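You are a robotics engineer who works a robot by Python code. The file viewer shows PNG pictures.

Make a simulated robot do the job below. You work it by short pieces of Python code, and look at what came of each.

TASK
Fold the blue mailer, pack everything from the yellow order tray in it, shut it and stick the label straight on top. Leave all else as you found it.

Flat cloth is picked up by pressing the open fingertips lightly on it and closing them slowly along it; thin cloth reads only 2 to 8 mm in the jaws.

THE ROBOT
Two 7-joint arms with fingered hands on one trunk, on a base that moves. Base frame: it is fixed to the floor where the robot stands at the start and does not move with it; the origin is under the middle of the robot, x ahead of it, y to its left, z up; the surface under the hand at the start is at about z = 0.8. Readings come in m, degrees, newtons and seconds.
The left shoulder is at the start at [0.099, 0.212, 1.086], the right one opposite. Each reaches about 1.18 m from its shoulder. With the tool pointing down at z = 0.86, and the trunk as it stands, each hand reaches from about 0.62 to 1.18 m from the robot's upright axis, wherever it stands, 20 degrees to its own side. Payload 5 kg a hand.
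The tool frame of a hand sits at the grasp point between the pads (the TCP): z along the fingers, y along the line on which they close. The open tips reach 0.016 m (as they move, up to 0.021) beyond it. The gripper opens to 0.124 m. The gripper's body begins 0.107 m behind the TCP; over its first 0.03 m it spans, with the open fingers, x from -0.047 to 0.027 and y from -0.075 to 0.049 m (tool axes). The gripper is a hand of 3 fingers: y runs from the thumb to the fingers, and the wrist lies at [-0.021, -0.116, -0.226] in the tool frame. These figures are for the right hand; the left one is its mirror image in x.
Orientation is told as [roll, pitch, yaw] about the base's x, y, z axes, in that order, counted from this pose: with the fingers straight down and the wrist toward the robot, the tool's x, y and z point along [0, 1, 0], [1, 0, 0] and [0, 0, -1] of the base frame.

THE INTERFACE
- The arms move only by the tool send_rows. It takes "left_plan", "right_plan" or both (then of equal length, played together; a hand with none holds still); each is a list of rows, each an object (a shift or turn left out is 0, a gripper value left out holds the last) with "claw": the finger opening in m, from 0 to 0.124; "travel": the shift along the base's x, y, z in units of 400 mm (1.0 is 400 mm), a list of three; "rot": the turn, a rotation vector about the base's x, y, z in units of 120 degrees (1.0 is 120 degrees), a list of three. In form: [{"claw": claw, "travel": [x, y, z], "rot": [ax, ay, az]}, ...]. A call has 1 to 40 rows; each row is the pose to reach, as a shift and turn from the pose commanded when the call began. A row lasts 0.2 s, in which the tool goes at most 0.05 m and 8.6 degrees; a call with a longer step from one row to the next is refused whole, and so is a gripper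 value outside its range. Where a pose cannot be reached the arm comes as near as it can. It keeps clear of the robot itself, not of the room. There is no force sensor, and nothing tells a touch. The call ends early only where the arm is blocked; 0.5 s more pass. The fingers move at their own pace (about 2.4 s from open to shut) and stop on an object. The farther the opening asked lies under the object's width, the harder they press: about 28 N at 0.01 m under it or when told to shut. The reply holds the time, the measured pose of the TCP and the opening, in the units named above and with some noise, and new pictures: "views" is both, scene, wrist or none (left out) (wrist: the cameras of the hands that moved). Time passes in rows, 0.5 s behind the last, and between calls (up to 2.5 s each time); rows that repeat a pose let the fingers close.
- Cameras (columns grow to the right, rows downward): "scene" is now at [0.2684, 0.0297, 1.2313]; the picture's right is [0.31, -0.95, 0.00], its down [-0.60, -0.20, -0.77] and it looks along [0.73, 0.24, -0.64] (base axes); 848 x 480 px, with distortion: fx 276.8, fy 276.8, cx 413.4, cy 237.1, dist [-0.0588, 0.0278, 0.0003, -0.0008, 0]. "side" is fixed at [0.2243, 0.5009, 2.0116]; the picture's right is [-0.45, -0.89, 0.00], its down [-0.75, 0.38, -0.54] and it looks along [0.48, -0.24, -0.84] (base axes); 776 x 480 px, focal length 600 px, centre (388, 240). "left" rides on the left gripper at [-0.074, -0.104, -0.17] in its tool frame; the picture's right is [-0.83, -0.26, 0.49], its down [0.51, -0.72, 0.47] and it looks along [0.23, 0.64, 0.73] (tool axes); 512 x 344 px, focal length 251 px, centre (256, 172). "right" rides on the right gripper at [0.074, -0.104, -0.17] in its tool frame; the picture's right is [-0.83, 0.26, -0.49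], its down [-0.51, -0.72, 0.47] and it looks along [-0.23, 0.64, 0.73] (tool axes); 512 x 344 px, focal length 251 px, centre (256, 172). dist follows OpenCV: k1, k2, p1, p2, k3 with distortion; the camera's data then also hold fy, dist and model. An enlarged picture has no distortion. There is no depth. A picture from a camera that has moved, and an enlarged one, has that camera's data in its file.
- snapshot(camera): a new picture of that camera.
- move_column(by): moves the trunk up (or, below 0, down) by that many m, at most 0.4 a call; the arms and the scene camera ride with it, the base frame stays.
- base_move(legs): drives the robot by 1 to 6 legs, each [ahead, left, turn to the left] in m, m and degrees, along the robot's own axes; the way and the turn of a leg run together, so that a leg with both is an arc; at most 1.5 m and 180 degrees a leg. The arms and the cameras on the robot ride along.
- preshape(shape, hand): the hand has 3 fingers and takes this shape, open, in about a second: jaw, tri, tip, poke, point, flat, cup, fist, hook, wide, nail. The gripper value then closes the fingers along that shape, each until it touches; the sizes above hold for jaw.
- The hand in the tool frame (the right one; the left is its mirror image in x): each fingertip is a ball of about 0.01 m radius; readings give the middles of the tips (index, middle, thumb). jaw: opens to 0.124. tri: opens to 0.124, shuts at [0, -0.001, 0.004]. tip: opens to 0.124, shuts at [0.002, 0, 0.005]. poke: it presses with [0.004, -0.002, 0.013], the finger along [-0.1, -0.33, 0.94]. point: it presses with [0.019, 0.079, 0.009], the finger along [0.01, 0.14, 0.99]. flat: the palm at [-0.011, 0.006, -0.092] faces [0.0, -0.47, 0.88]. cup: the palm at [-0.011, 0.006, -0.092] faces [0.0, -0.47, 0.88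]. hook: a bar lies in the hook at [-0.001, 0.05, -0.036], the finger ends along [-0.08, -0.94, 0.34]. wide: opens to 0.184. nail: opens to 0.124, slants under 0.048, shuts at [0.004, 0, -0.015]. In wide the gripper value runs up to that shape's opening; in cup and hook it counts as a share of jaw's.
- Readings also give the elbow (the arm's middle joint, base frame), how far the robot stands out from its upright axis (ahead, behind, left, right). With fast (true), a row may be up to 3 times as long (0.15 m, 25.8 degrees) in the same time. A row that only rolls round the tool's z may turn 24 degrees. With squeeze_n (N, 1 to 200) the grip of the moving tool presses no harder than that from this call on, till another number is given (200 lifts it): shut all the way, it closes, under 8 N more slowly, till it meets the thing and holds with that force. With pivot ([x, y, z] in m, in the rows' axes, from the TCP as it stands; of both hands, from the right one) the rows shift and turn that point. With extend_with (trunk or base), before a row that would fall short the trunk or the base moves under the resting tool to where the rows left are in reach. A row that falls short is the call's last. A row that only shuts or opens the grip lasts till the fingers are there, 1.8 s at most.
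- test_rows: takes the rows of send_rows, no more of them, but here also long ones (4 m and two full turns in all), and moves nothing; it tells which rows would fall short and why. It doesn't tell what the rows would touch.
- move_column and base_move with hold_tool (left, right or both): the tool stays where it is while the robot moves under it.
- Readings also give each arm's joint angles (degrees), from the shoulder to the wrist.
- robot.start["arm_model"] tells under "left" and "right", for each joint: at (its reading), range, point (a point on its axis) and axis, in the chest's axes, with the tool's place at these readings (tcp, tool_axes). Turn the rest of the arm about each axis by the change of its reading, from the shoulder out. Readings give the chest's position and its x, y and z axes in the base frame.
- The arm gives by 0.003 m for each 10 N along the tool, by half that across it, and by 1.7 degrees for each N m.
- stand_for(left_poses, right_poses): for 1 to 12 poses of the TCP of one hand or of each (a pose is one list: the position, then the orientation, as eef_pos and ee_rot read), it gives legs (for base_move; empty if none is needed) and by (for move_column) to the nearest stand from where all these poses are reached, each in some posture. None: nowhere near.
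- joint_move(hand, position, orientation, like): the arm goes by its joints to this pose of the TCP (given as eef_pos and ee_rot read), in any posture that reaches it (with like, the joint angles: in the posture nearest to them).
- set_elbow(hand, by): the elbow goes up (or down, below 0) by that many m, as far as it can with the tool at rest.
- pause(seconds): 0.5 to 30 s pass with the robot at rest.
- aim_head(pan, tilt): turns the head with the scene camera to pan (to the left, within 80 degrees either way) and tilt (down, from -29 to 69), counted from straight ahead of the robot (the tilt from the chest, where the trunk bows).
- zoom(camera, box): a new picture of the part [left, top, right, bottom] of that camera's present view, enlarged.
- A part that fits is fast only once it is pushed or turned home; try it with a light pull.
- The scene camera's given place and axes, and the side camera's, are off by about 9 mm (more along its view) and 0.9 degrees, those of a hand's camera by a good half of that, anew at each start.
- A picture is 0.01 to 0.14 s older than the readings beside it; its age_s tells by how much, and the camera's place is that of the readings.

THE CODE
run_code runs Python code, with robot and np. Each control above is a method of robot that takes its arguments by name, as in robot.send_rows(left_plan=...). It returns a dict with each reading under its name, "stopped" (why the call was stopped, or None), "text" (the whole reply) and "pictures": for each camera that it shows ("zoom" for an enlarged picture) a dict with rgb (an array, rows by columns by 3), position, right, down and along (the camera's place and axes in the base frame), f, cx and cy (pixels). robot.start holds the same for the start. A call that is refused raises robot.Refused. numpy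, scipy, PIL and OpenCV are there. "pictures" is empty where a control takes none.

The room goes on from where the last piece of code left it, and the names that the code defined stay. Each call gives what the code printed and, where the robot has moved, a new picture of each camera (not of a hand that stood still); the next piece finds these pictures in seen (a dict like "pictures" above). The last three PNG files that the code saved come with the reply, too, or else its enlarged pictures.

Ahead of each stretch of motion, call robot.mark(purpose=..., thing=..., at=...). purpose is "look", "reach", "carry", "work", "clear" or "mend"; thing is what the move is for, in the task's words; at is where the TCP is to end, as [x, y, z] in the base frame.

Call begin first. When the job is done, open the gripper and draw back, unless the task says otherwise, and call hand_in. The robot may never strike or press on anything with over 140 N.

Request:
begin()

```text
The code runs in /workdir/runs/start0.
t: 0.0
left_eef_pos: [0.5492, 0.4523, 0.984]
left_ee_rot: [0.0, 0.0, 0.0]
left_gripper_width: 0.1234
left_shape: jaw
left_fingertips: [[-0.0086, 0.0707, 0.0038], [0.0157, 0.0718, 0.0051], [0.0001, -0.0711, 0.0019]]
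left_joint angles: [44.7, 66.1, 26.1, 131.9, 71.4, -100.5, 29.1]
left_elbow: [0.1553, 0.655, 0.9154]
right_eef_pos: [0.5994, -0.0416, 0.9603]
right_ee_rot: [0.0, 0.0, 0.0]
right_gripper_width: 0.1239
right_shape: jaw
right_fingertips: [[0.0091, 0.0708, 0.0035], [-0.0156, 0.072, 0.0053], [0.0002, -0.0714, 0.0015]]
right_joint angles: [109.0, 34.5, -56.5, 134.4, 55.1, -115.2, 78.5]
right_elbow: [0.4986, -0.4589, 0.9839]
trunk travel left (down, up): [-0.275, 0.288]
robot x, y, heading: [0.0048, -0.0014, -0.0]
stands out: [0.695, 0.297, 0.749, 0.549]
chest position: [0.0828, 0.0003, 1.0972]
chest axes: [[0.8074, 0.0, -0.59], [0.0, 1.0, 0.0], [0.59, 0.0, 0.8074]]
head pan, tilt: [18.2, 39.4]
at 0 s; pictures: scene, right, left, side
```

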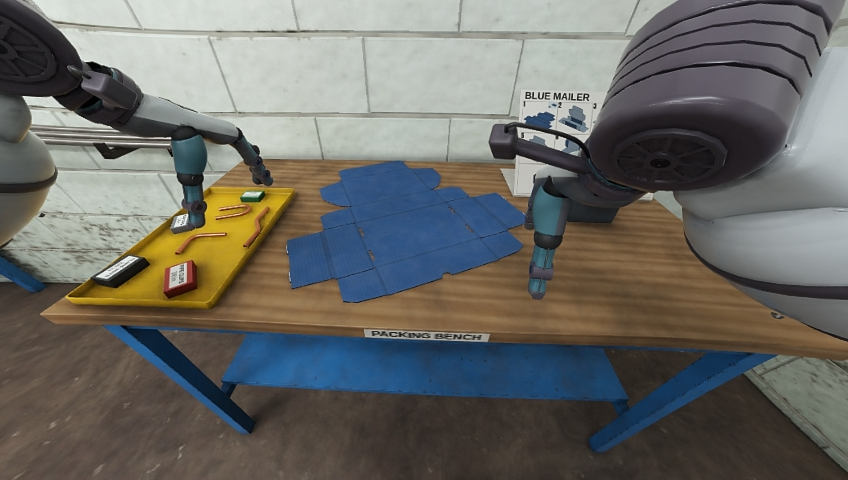

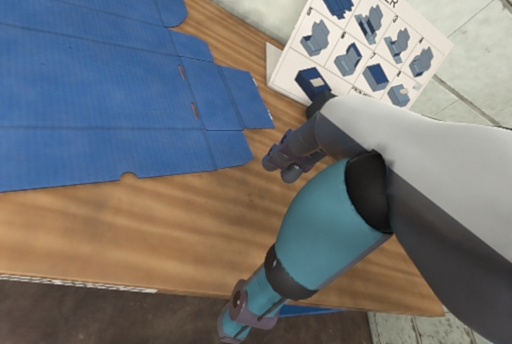

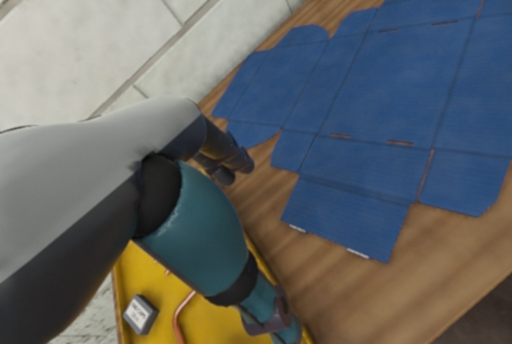

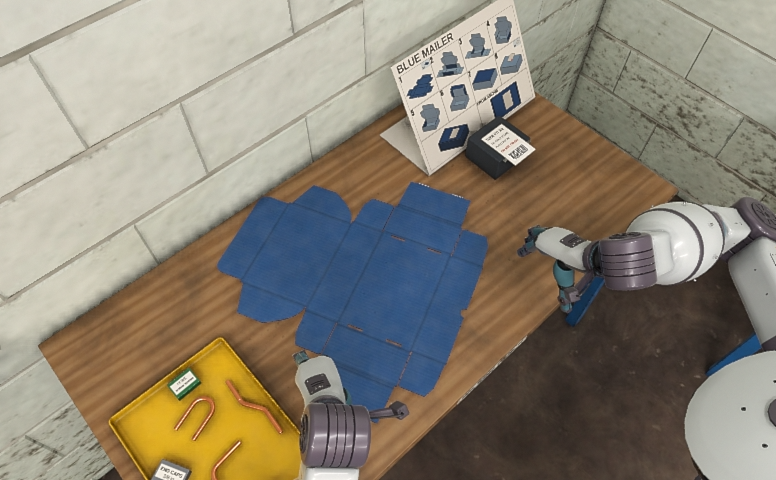

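```python
from PIL import Image
print(robot.start.keys())
for k,v in robot.start['pictures'].items(): print(k,{a:b for a,b in v.items() if a!='rgb'})
print(robot.start['arm_model'])
def Z(cam,box,name=None):
    r=robot.zoom(camera=cam,box=box)
    p=r['pictures']['zoom']
    if name: Image.fromarray(p['rgb']).save(name)
    return p
z1=Z('side',[380,0,560,180],'a.png')
z2=Z('side',[200,170,510,420],'b.png')
z3=Z('scene',[50,170,310,320],'c.png')
print(z1['rgb'].shape,{a:b for a,b in z1.items() if a!='rgb'})
```

```text
dict_keys(['stopped', 'text', 't', 'left_eef_pos', 'left_ee_rot', 'left_gripper_width', 'left_shape', 'left_fingertips', 'left_joint angles', 'left_elbow', 'right_eef_pos', 'right_ee_rot', 'right_gripper_width', 'right_shape', 'right_fingertips', 'right_joint angles', 'right_elbow', 'trunk travel left (down, up)', 'robot x, y, heading', 'stands out', 'chest position', 'chest axes', 'head pan, tilt', 'pictures', 'arm_model'])
scene {'position': array([0.2684, 0.0297, 1.2313]), 'right': array([ 0.3126, -0.9499,  0.    ]), 'down': array([-0.6034, -0.1986, -0.7723]), 'along': array([ 0.7336,  0.2414, -0.6352]), 'f': 276.8, 'cx': 413.4, 'cy': 237.1, 'fy': 276.8, 'dist': array([-0.0588,  0.0278,  0.0003, -0.0008,  0.    ]), 'model': 'radial', 'age_s': 0.046}
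right {'position': array([0.4967, 0.0319, 1.1312]), 'right': array([ 0.2622, -0.8312,  0.4902]), 'down': array([-0.7219, -0.5061, -0.472 ]), 'along': array([ 0.6404, -0.2301, -0.7328]), 'f': 251.1, 'cx': 256.0, 'cy': 172.0, 'age_s': 0.035}
left {'position': array([0.4456, 0.3781, 1.1519]), 'right': array([-0.2632, -0.8308, -0.4903]), 'down': array([-0.7213,  0.5069, -0.4719]), 'along': array([ 0.6407,  0.2295, -0.7327]), 'f': 251.1, 'cx': 256.0, 'cy': 172.0, 'age_s': 0.025}
side {'position': array([0.2243, 0.5009, 2.0116]), 'right': array([-0.4505, -0.8928,  0.    ]), 'down': array([-0.7508,  0.3789, -0.541 ]), 'along': array([ 0.483 , -0.2437, -0.841 ]), 'f': 600.1, 'cx': 388.0, 'cy': 240.0, 'age_s': 0.022}
{'left': {'at': [44.66, 66.11, 26.14, 131.86, 71.39, -100.52, 29.06], 'range': [[-66.0, 170.0], [-23.0, 147.0], [-147.0, 147.0], [2.0, 144.0], [-164.0, 164.0], [-115.0, 115.0], [-172.0, 172.0]], 'point': [[0.02, 0.1279, 0.0], [0.02, 0.2117, 0.0], [0.0608, 0.343, -0.0413], [0.1689, 0.6555, -0.1049], [0.1956, 0.6168, 0.0331], [0.2181, 0.4735, 0.2961], [0.2707, 0.4735, 0.2801]], 'axis': [[0.0, -1.0, 0.0], [0.7113, 0.0, 0.7029], [-0.2847, -0.9143, 0.2881], [0.8903, -0.3636, -0.2741], [-0.0747, 0.4772, -0.8756], [-0.1415, -0.8743, -0.4644], [-0.9569, 0.0006, 0.2905]], 'slides': [False, False, False, False, False, False, False], 'tcp': [0.4445, 0.452, 0.1821], 'tool_axes': [[0.0005, 1.0, -0.0005], [0.8079, -0.0001, 0.5894], [0.5894, -0.0007, -0.8079]]}, 'right': {'at': [109.04, 34.53, -56.45, 134.4, 55.1, -115.16, 78.55], 'range': [[-66.0, 170.0], [-23.0, 147.0], [-147.0, 147.0], [2.0, 144.0], [-164.0, 164.0], [-115.0, 115.0], [-172.0, 172.0]], 'point': [[0.02, -0.128, 0.0], [0.02, -0.2117, 0.0], [0.1318, -0.2931, 0.0386], [0.4021, -0.4582, 0.1528], [0.3787, -0.3302, 0.2185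], [0.2722, -0.0638, 0.3072], [0.3249, -0.0638, 0.2912]], 'axis': [[0.0, -1.0, 0.0], [0.3262, 0.0, -0.9453], [0.7788, -0.5668, 0.2687], [-0.5679, -0.4553, 0.6857], [-0.3546, 0.8872, 0.2954], [0.2843, -0.1986, 0.9379], [0.957, -0.0002, -0.2901]], 'slides': [False, False, False, False, False, False, False], 'tcp': [0.4987, -0.0425, 0.1933], 'tool_axes': [[0.0003, 1.0, 0.0001], [0.8076, -0.0002, 0.5897], [0.5897, -0.0001, -0.8076]]}}
(480, 776, 3) {'position': array([0.2243, 0.5009, 2.0116]), 'right': array([-0.4505, -0.8928,  0.    ]), 'down': array([-0.7508,  0.3789, -0.541 ]), 'along': array([ 0.483 , -0.2437, -0.841 ]), 'f': 1600.4, 'cx': 169.3, 'cy': 640.0, 'age_s': 0.022}
at 0 s; pictures: a.png, b.png, c.png
```

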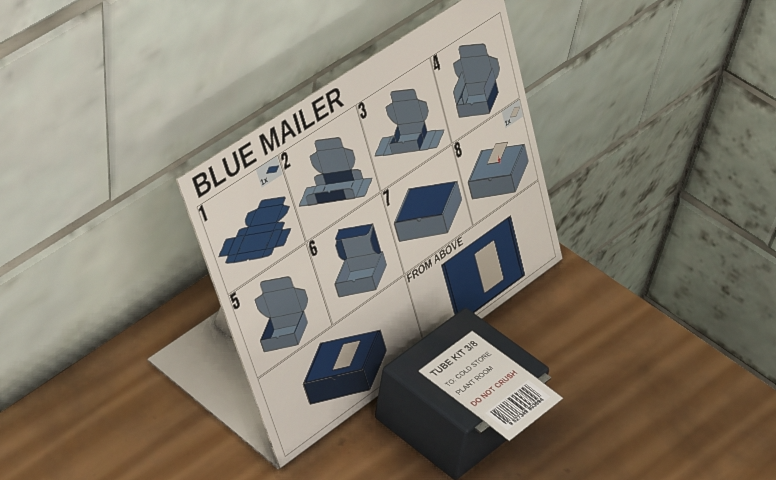

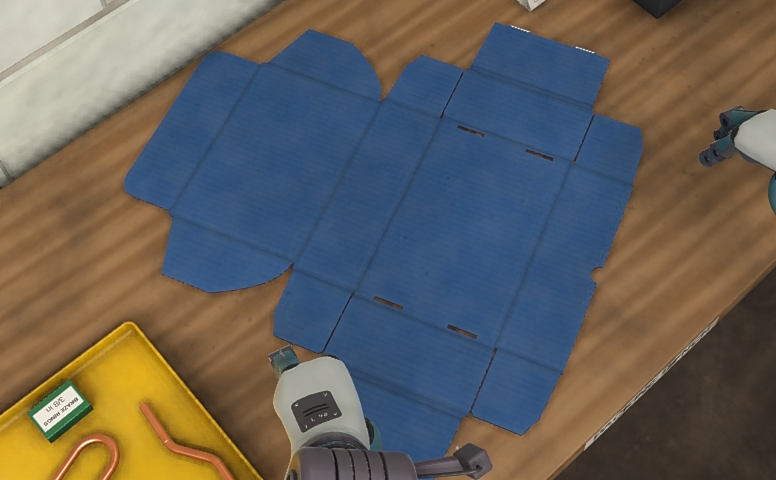

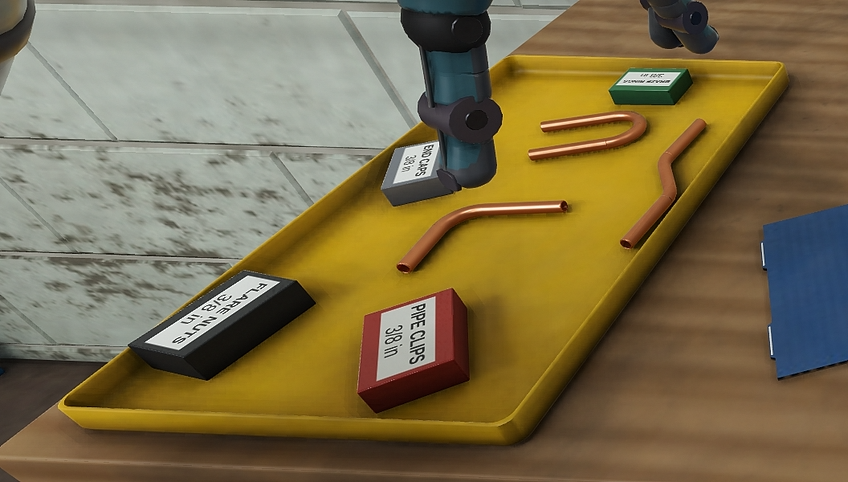

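```python
z1=Z('side',[400,30,480,110],'a.png')
z2=Z('side',[450,5,540,95],'b.png')
z3=Z('side',[405,70,505,170],'c.png')
```

```text
at 0 s; pictures: a.png, b.png, c.png
```

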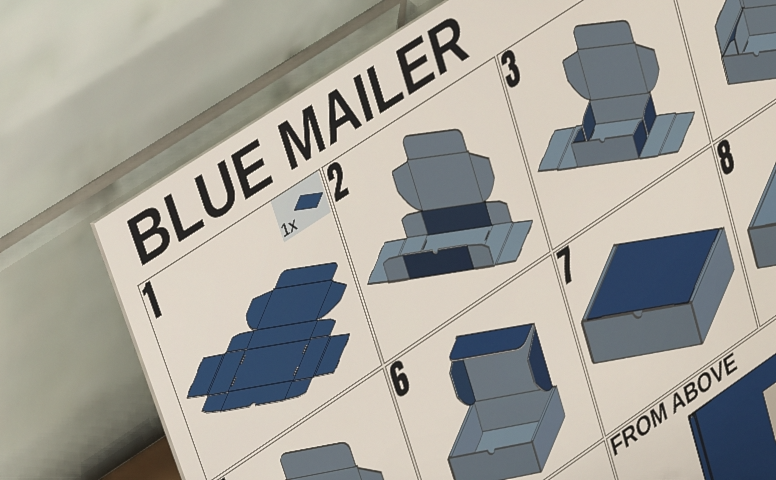

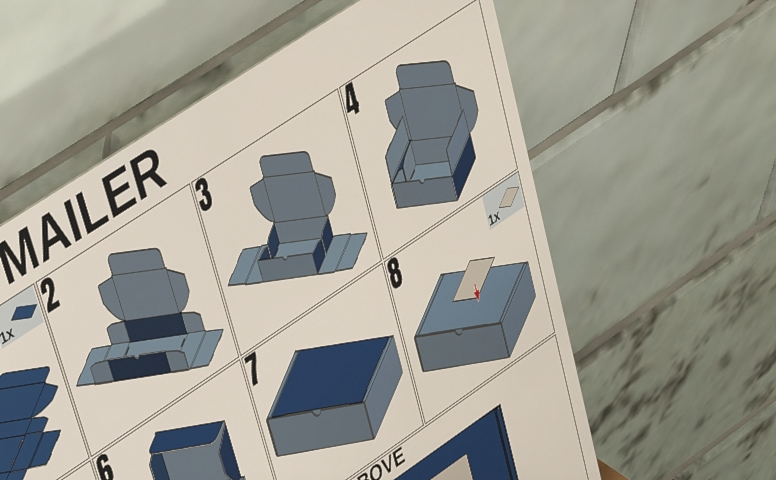

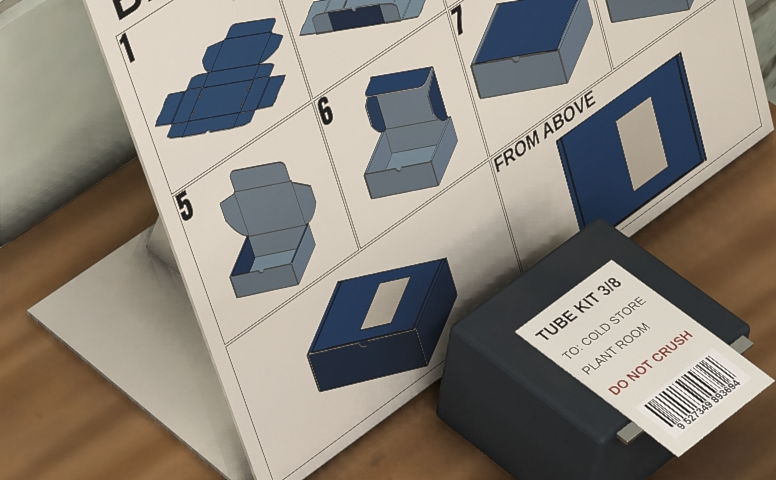

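```python
z1=Z('right',[285,0,395,90],'a.png')
z2=Z('right',[350,20,460,120],'b.png')
z3=Z('scene',[490,80,660,230],'c.png')
```

```text
at 0 s; pictures: a.png, b.png, c.png
```

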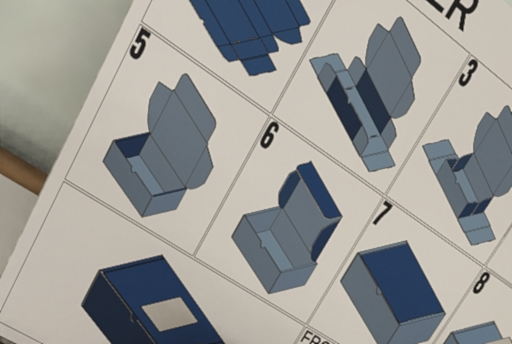

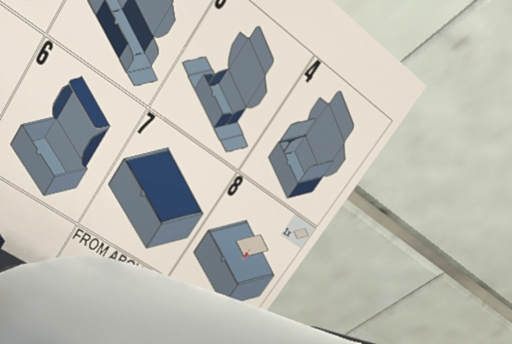

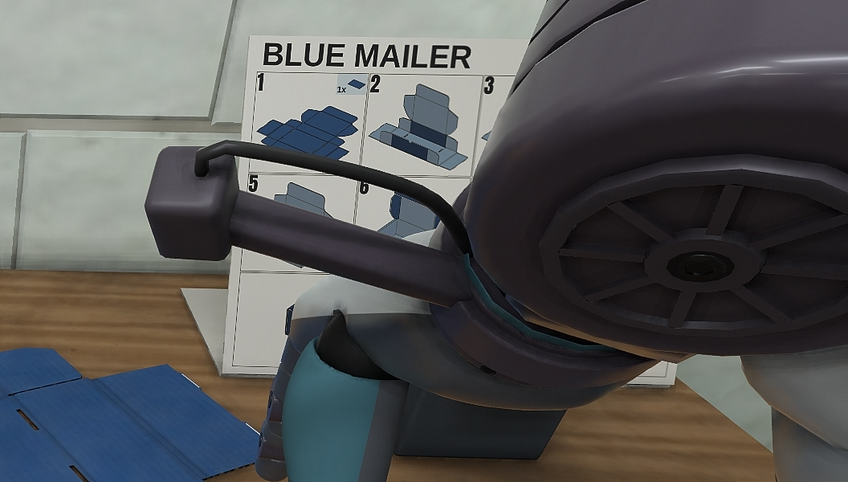

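```python
import cv2, pickle
from PIL import Image, ImageDraw
np.set_printoptions(precision=4,suppress=True,linewidth=160)
def proj(p,P):
    P=np.atleast_2d(np.array(P,float))-p['position']
    x=P@p['right'];y=P@p['down'];z=P@p['along']
    x=x/z;y=y/z
    if p.get('dist') is not None:
        k1,k2,p1,p2,k3=p['dist'];r2=x*x+y*y
        s=1+k1*r2+k2*r2*r2+k3*r2**3
        x,y=x*s+2*p1*x*y+p2*(r2+2*x*x),y*s+p1*(r2+2*y*y)+2*p2*x*y
    return np.stack([p['cx']+p['f']*x,p['cy']+p.get('fy',p['f'])*y],1)
def ray(p,uv):
    x=(uv[0]-p['cx'])/p['f'];y=(uv[1]-p['cy'])/p.get('fy',p['f'])
    if p.get('dist') is not None:
        q=cv2.undistortPoints(np.array([[[x,y]]],float),np.eye(3),np.array(p['dist']))[0,0];x,y=q
    d=p['along']+x*p['right']+y*p['down'];return p['position'],d/np.linalg.norm(d)
def onz(p,uv,z=0.8):
    o,d=ray(p,uv);return o+d*(z-o[2])/d[2]
def tri(*obs):
    A=np.zeros((3,3));b=np.zeros(3)
    for p,uv in obs:
        o,d=ray(p,uv);M=np.eye(3)-np.outer(d,d);A+=M;b+=M@o
    X=np.linalg.solve(A,b)
    return X,[float(np.linalg.norm(np.cross(X-ray(p,uv)[0],ray(p,uv)[1]))) for p,uv in obs]
def ortho(p,xr,yr,z=0.8,s=0.001,grid=0.05):
    xs=np.arange(xr[1],xr[0],-s);ys=np.arange(yr[1],yr[0],-s)
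    X,Y=np.meshgrid(xs,ys,indexing='ij')
    uv=proj(p,np.stack([X.ravel(),Y.ravel(),np.full(X.size,z)],1)).astype(np.float32)
    im=cv2.remap(p['rgb'],uv[:,0].reshape(X.shape)-0.5,uv[:,1].reshape(X.shape)-0.5,cv2.INTER_CUBIC)
    if grid:
        for x in np.arange(np.ceil(xr[0]/grid)*grid,xr[1],grid):
            r=int(round((xr[1]-x)/s));cv2.line(im,(0,r),(12,r),(255,255,255),1);cv2.putText(im,'%.2f'%x,(14,r+4),0,0.35,(255,255,255),1)
        for y in np.arange(np.ceil(yr[0]/grid)*grid,yr[1],grid):
            c=int(round((yr[1]-y)/s));cv2.line(im,(c,0),(c,12),(255,255,255),1);cv2.putText(im,'%.2f'%y,(c-12,24),0,0.35,(255,255,255),1)
    return im
def save(im,n): Image.fromarray(im).save(n)
S0=robot.start['pictures']
zs=Z('side',[200,160,520,440]);zc=Z('scene',[270,150,550,315],'c.png')
save(ortho(zs,(0.45,1.2),(-0.15,0.6)),'a.png')
save(ortho(zc,(0.45,1.2),(-0.15,0.6)),'b.png')
```

```text
at 0 s; pictures: c.png, a.png, b.png
```

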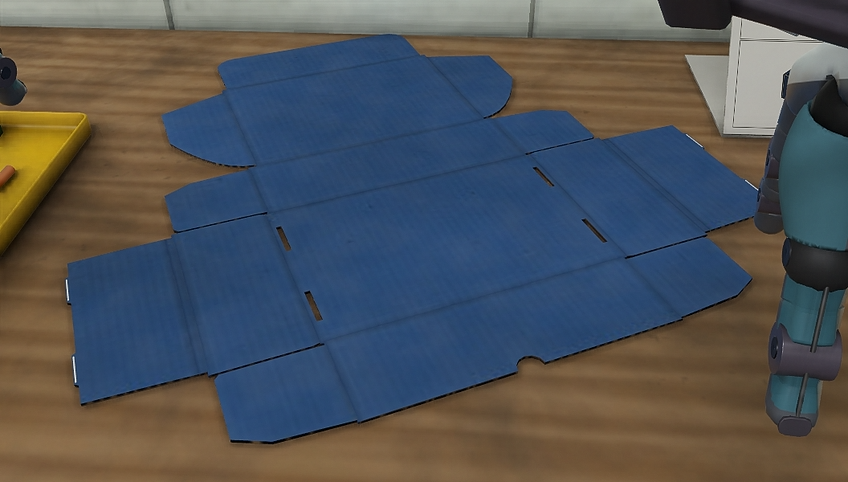

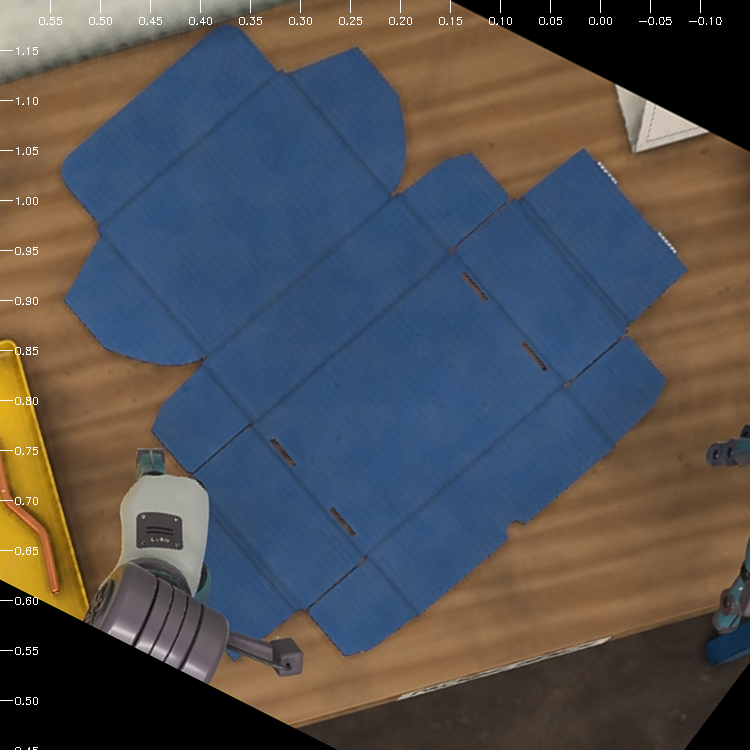

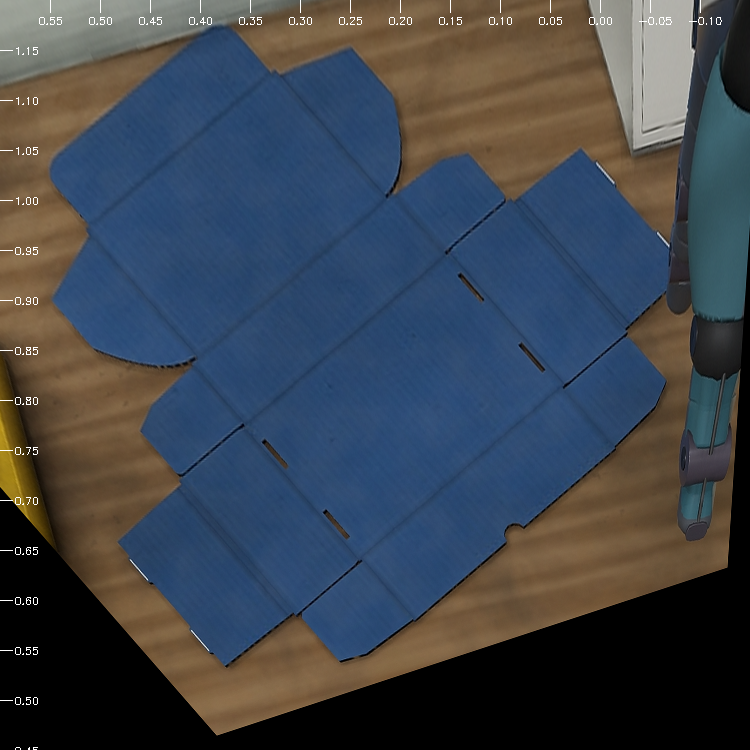

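```python
class Fr:
    def __init__(s,o,yaw):
        s.o=np.array(o,float);s.yaw=yaw;c,n=np.cos(np.radians(yaw)),np.sin(np.radians(yaw))
        s.R=np.array([[c,-n,0],[n,c,0],[0,0,1]])
    def w(s,p): return np.array(p,float)@s.R.T+s.o
    def l(s,P): return (np.array(P,float)-s.o)@s.R
    def d(s,v): return np.array(v,float)@s.R.T
B=Fr([0.7955,0.192,0.8],40.5)
def orthoF(ps,F,xr,yr,z=0.0,s=0.001,grid=0.05):
    if isinstance(ps,dict): ps=[ps]
    xs=np.arange(xr[1],xr[0],-s);ys=np.arange(yr[1],yr[0],-s)
    X,Y=np.meshgrid(xs,ys,indexing='ij')
    W=F.w(np.stack([X.ravel(),Y.ravel(),np.full(X.size,z)],1))
    im=np.zeros(X.shape+(3,),np.uint8)
    for p in ps:
        uv=proj(p,W).astype(np.float32);h,w=p['rgb'].shape[:2]
        t=cv2.remap(p['rgb'],uv[:,0].reshape(X.shape)-0.5,uv[:,1].reshape(X.shape)-0.5,cv2.INTER_CUBIC)
        m=((uv[:,0]>2)&(uv[:,0]<w-2)&(uv[:,1]>2)&(uv[:,1]<h-2)&((W-p['position'])@p['along']>0)).reshape(X.shape)
        im[m]=t[m]
    if grid:
        for x in np.arange(np.ceil(xr[0]/grid)*grid,xr[1],grid):
            r=int(round((xr[1]-x)/s));cv2.line(im,(0,r),(12,r),(255,255,255),1);cv2.putText(im,'%.2f'%x,(14,r+4),0,0.35,(255,255,255),1)
        for y in np.arange(np.ceil(yr[0]/grid)*grid,yr[1],grid):
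            c=int(round((yr[1]-y)/s));cv2.line(im,(c,0),(c,12),(255,255,255),1);cv2.putText(im,'%.2f'%y,(c-12,24),0,0.35,(255,255,255),1)
    return im
tiles_side=[Z('side',[x,y,x+170,y+105]) for x in (200,340) for y in (170,260,350)]
tiles_scene=[Z('scene',[x,y,x+150,y+85]) for x in (275,395) for y in (150,225)]
def gam(im,g=0.7): return (255*(im/255.)**g).astype(np.uint8)
save(gam(orthoF(tiles_side,B,(-0.2,0.46),(-0.34,0.34),s=0.00066)),'a.png')
save(gam(orthoF(tiles_scene,B,(-0.2,0.46),(-0.34,0.34),s=0.00066)),'b.png')
zl=Z('left',[200,0,512,280]);zr=Z('right',[0,0,300,200])
save(np.hstack([gam(orthoF(zl,B,(-0.2,0.46),(-0.34,0.34),s=0.001)),gam(orthoF(zr,B,(-0.2,0.46),(-0.34,0.34),s=0.001))]),'c.png')
```

```text
at 0 s; pictures: a.png, b.png, c.png
```

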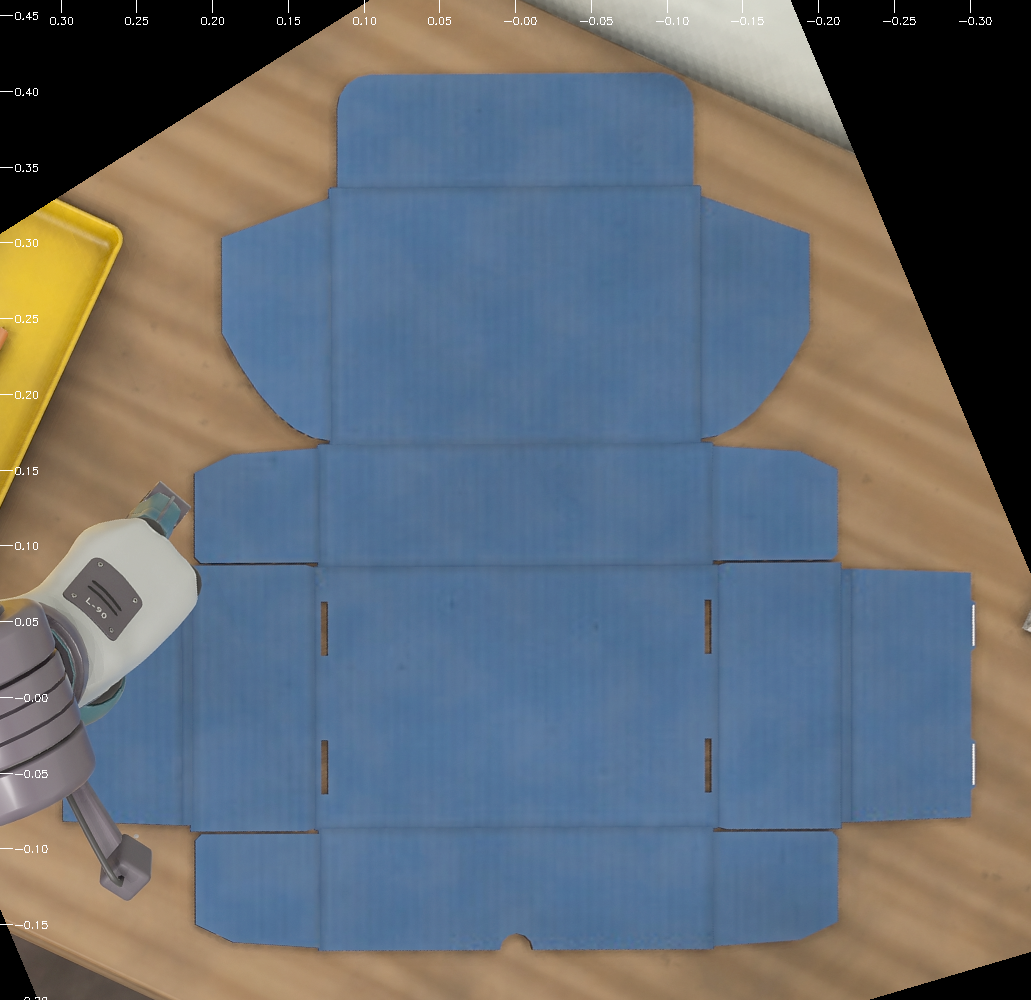

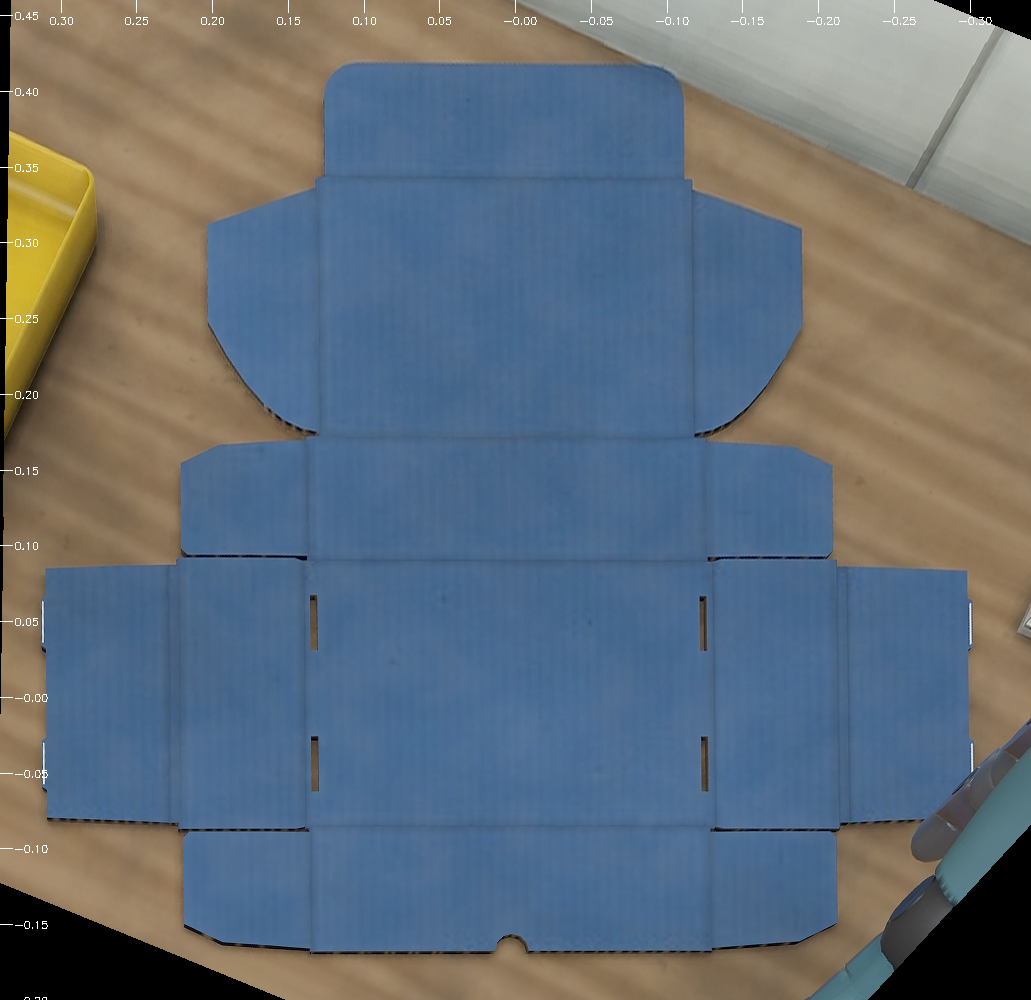

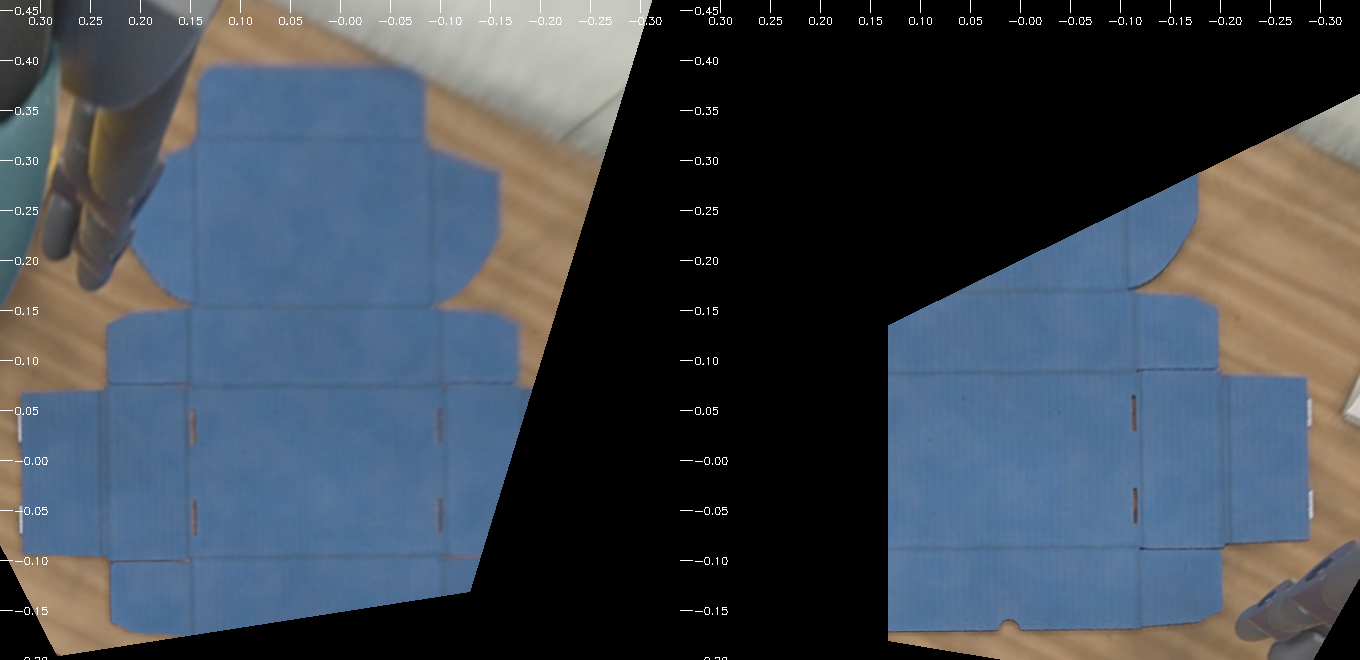

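```python
W0=Fr([0,0,0.8],0)
save(np.hstack([orthoF(S0['side'],W0,(0.2,1.5),(-0.8,0.95),s=0.002,grid=0.1),orthoF(S0['scene'],W0,(0.2,1.5),(-0.8,0.95),s=0.002,grid=0.1)]),'a.png')
from scipy.spatial.transform import Rotation as Rot
R0=np.array([[0,1,0],[1,0,0],[0,0,-1]],float).T
def Rtool(rpy): return Rot.from_euler('xyz',rpy,degrees=True).as_matrix()@R0
def tips(r,h): return np.array(r[h+'_eef_pos'])+np.array(r[h+'_fingertips'])@Rtool(r[h+'_ee_rot']).T
def mark(p,P,col=(255,0,0),rad=None,im=None):
    im=p['rgb'].copy() if im is None else im
    P=np.atleast_2d(P)
    for X,uv in zip(P,proj(p,P)):
        c=(int(round((uv[0]-.5)*16)),int(round((uv[1]-.5)*16)))
        if abs(c[0])>1e6 or abs(c[1])>1e6: continue
        cv2.circle(im,c,24,col,-1,cv2.LINE_AA,4)
        if rad: cv2.circle(im,c,int(16*p['f']*rad/((X-p['position'])@p['along'])),col,1,cv2.LINE_AA,4)
    return im
st=robot.start
T0=np.vstack([tips(st,'left'),tips(st,'right')])
fz=[Z('scene',[165,140,295,240]),Z('scene',[480,200,620,310]),Z('side',[500,200,630,330]),Z('side',[280,335,420,440])]
save(np.vstack([gam(mark(p,T0,rad=0.01)) for p in fz[:2]]),'b.png')
save(np.vstack([gam(mark(p,np.vstack([T0,S0['left']['position'],S0['right']['position']]),rad=0.01)) for p in fz[2:]]),'c.png')
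```

```text
at 0 s; pictures: a.png, b.png, c.png
```

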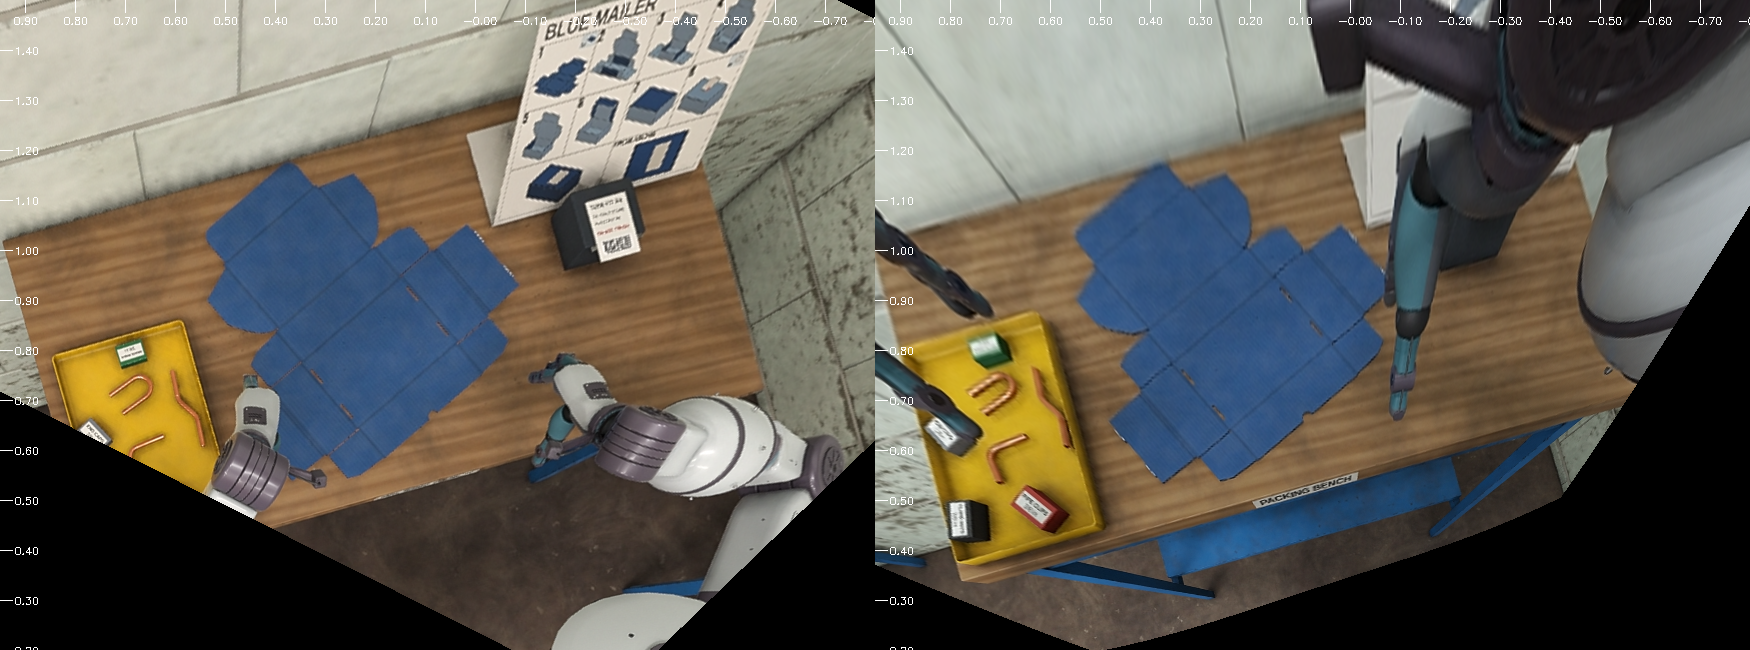

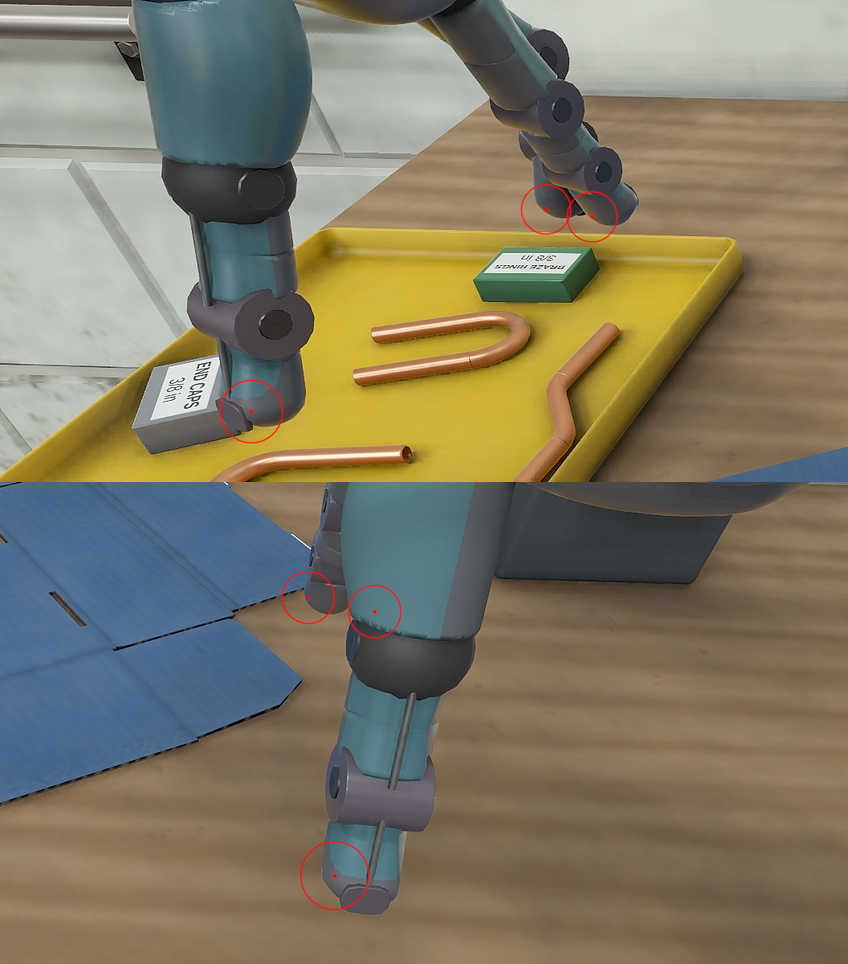

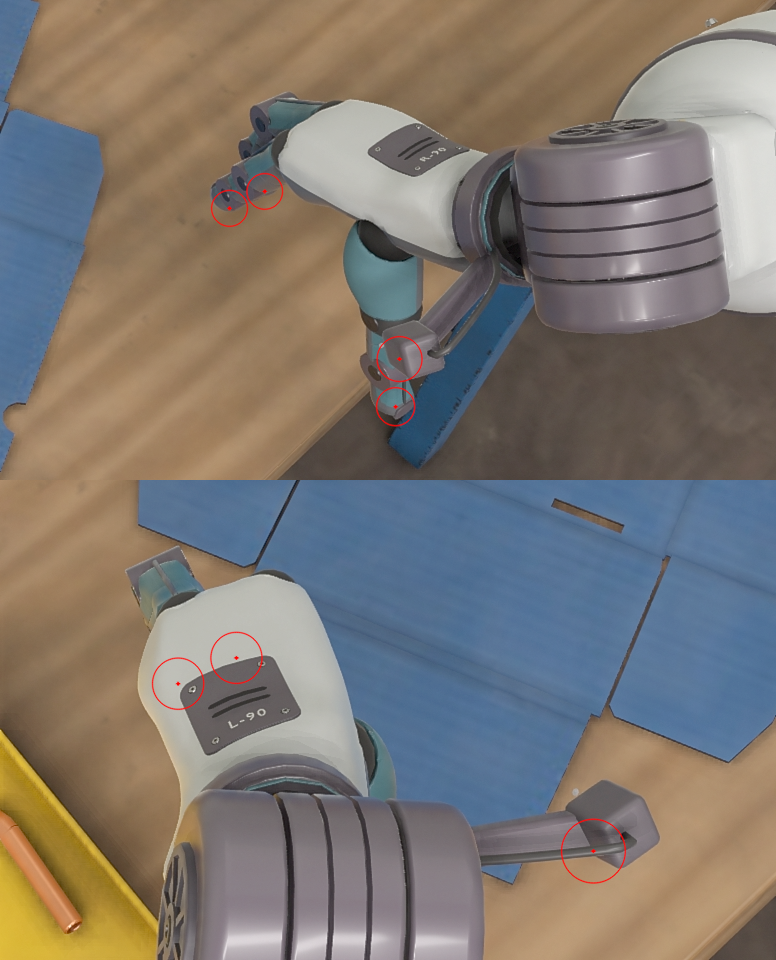

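```python
hz=[Z('right',[240,120,340,200]),Z('right',[190,260,310,344]),Z('left',[185,120,285,200]),Z('left',[210,260,330,344])]
ims=[gam(mark(p,T0,rad=0.01)) for p in hz]
save(np.vstack([np.hstack(ims[:2]),np.hstack(ims[2:])]),'a.png')
e=[Z('scene',[325,255,425,312]),Z('scene',[415,235,535,300])]
save(np.vstack([gam(p['rgb']) for p in e]),'b.png')
e=[Z('scene',[275,230,365,300]),Z('scene',[310,150,450,215])]
save(np.vstack([gam(p['rgb']) for p in e]),'c.png')
```

```text
at 0 s; pictures: a.png, b.png, c.png
```

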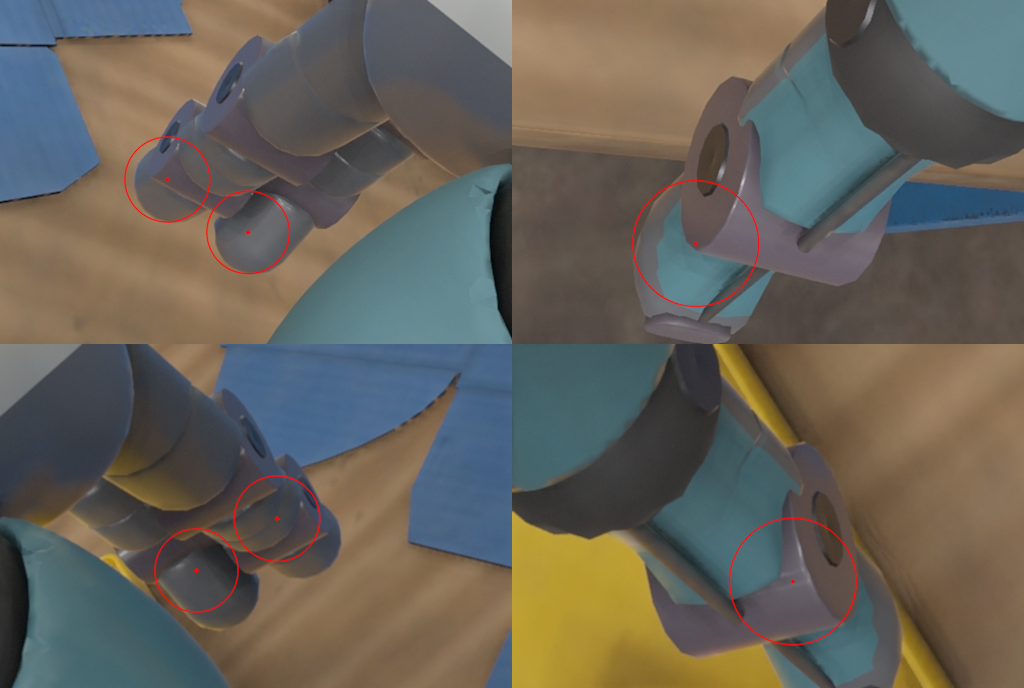

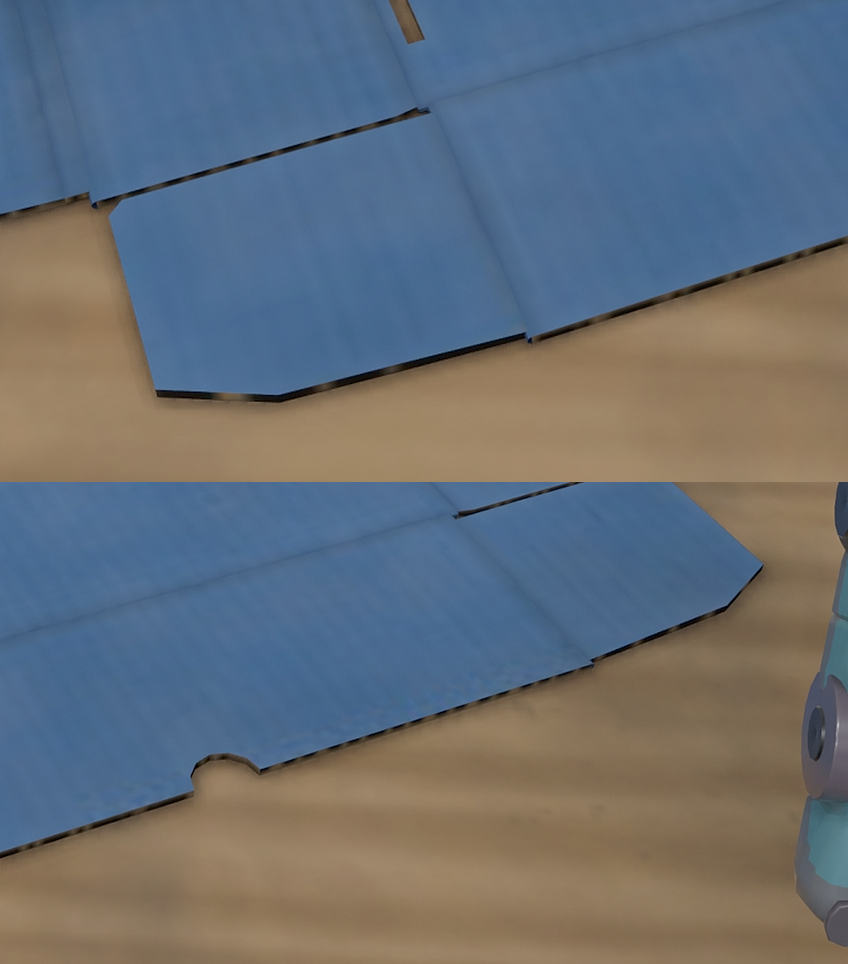

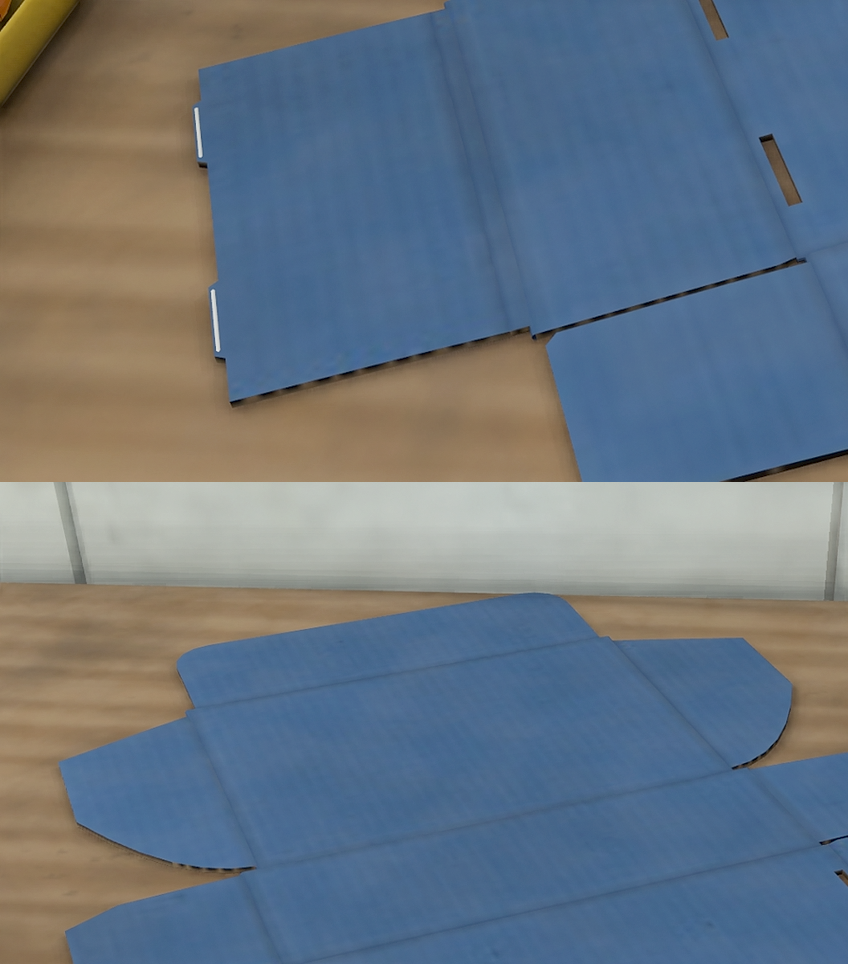

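```python
from scipy.optimize import least_squares
sS=0.0005; XR=(-0.2,0.46); YR=(-0.34,0.34)
def o2l(c,r): return np.array([XR[1]-r*sS,YR[1]-c*sS,0])
def l2o(x,y): return np.array([(YR[1]-y)/sS,(XR[1]-x)/sS])
def blue(im):
    f=im.astype(np.float32);b=(f[...,2]-f[...,0])/(f.sum(2)+30)
    return cv2.GaussianBlur(np.clip(b,0.0,0.22),(0,0),1.5)
tl=[Z('left',[x,y,x+180,y+121]) for x in (200,332) for y in (0,90,170)]
tr=[Z('right',[x,y,x+180,y+121]) for x in (0,120) for y in (0,90)]
O={'side':orthoF(tiles_side,B,XR,YR,s=sS,grid=0),'scene':orthoF(tiles_scene,B,XR,YR,s=sS,grid=0),'left':orthoF(tl,B,XR,YR,s=sS,grid=0),'right':orthoF(tr,B,XR,YR,s=sS,grid=0)}
Bl={k:blue(v) for k,v in O.items()}
feats=[(0.046,0.1265),(-0.046,0.1265),(0.046,-0.127),(-0.046,-0.127),(-0.16,0),(-0.155,0.2),(-0.155,-0.2),(-0.087,0.212),(-0.087,-0.214),(0.087,-0.214),(0.082,-0.3),(-0.08,-0.3),(0.155,-0.205),(0.168,-0.135),(0.168,0.135),(0.305,0.193),(0.305,-0.193),(0.336,0.12),(0.336,-0.12),(0.405,0.11),(0.405,-0.11),(-0.08,0.295)]
obs=[]
for i,(x,y) in enumerate(feats):
    c,r=np.round(l2o(x,y)).astype(int);h=44
    T=Bl['side'][r-h:r+h+1,c-h:c+h+1]
    row=[]
    for k in ('scene','left','right'):
        m=80
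        P=cv2.copyMakeBorder(Bl[k],200,200,200,200,cv2.BORDER_CONSTANT,value=0)[r+200-h-m:r+200+h+m+1,c+200-h-m:c+200+h+m+1]
        R=cv2.matchTemplate(P,T,cv2.TM_CCOEFF_NORMED);_,mx,_,(a,b)=cv2.minMaxLoc(R)
        row.append('%s %.2f %5.1f %5.1f'%(k,mx,-(b-m)*sS*1000,-(a-m)*sS*1000))
        obs.append((i,k,mx,proj(S0[k],B.w(o2l(c+a-m,r+b-m)))[0]))
    obs.append((i,'side',1,proj(S0['side'],B.w(o2l(c,r)))[0]))
    print(i,(x,y),row)
```

```text
0 (0.046, 0.1265) ['scene 0.99   4.0   7.0', 'left 0.99 -12.0  21.5', 'right 0.32  18.0  11.0']
1 (-0.046, 0.1265) ['scene 1.00   2.0   6.5', 'left 0.99 -11.0  20.5', 'right 0.31  -9.5  10.5']
2 (0.046, -0.127) ['scene 1.00   2.0   3.0', 'left 0.97 -12.0  28.5', 'right 0.99   0.5  13.5']
3 (-0.046, -0.127) ['scene 0.99   1.0   2.0', 'left 0.98  -9.5  27.5', 'right 0.99  -0.5  12.0']
4 (-0.16, 0) ['scene 1.00  -1.0   3.0', 'left 1.00 -27.0   6.5', 'right 1.00 -35.0   2.0']
5 (-0.155, 0.2) ['scene 1.00 -35.5 -26.0', 'left 1.00 -37.5  39.5', 'right 0.00  40.0  40.0']
6 (-0.155, -0.2) ['scene 0.99  -1.5   0.5', 'left 0.70  34.5  32.5', 'right 1.00  -2.0  11.0']
7 (-0.087, 0.212) ['scene 1.00 -25.5  34.0', 'left 1.00 -11.5  19.0', 'right 0.00  40.0  40.0']
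8 (-0.087, -0.214) ['scene 0.99  -0.5   0.5', 'left 1.00  27.5  27.5', 'right 0.99  -1.0  11.0']
9 (0.087, -0.214) ['scene 0.99   1.5   3.0', 'left 1.00  35.0   9.5', 'right 0.99   0.5  14.0']
10 (0.082, -0.3) ['scene 1.00  28.5  19.5', 'left 0.00  40.0  40.0', 'right 1.00   6.0 -13.5']
11 (-0.08, -0.3) ['scene 0.85 -17.5 -39.0', 'left 0.00  40.0  40.0', 'right 1.00  24.5 -35.0']
12 (0.155, -0.205) ['scene 1.00 -16.0 -29.5', 'left 1.00  28.0  30.5', 'right 1.00   1.5  14.5']
13 (0.168, -0.135) ['scene 1.00   3.0   3.5', 'left 0.99 -14.5  31.0', 'right 0.99   1.5  14.5']
14 (0.168, 0.135) ['scene 1.00   5.5   7.5', 'left 0.99 -12.5  22.5', 'right 1.00   2.5   2.0']
15 (0.305, 0.193) ['scene 1.00   8.0   9.5', 'left 0.90   0.5 -16.5', 'right 0.00  40.0  40.0']
16 (0.305, -0.193) ['scene 1.00   3.5   5.0', 'left 1.00   9.5  12.5', 'right 0.90 -27.0  16.0']
17 (0.336, 0.12) ['scene 1.00   7.5   8.5', 'left 1.00 -14.5  24.5', 'right 0.00  40.0  40.0']
18 (0.336, -0.12) ['scene 1.00  18.5 -36.0', 'left 1.00 -18.5  32.5', 'right 1.00 -37.0  -3.0']
19 (0.405, 0.11) ['scene 1.00  26.5  38.0', 'left 1.00  16.5 -37.5', 'right 0.00  40.0  40.0']
20 (0.405, -0.11) ['scene 1.00   5.5   6.5', 'left 1.00  16.5  18.0', 'right 0.00  40.0  40.0']
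21 (-0.08, 0.295) ['scene 1.00 -35.5 -14.0', 'left 0.71 -39.5  22.0', 'right 0.00  40.0  40.0']
at 0 s; pictures: 044_zoom.png, 045_zoom.png, 046_zoom.png
```

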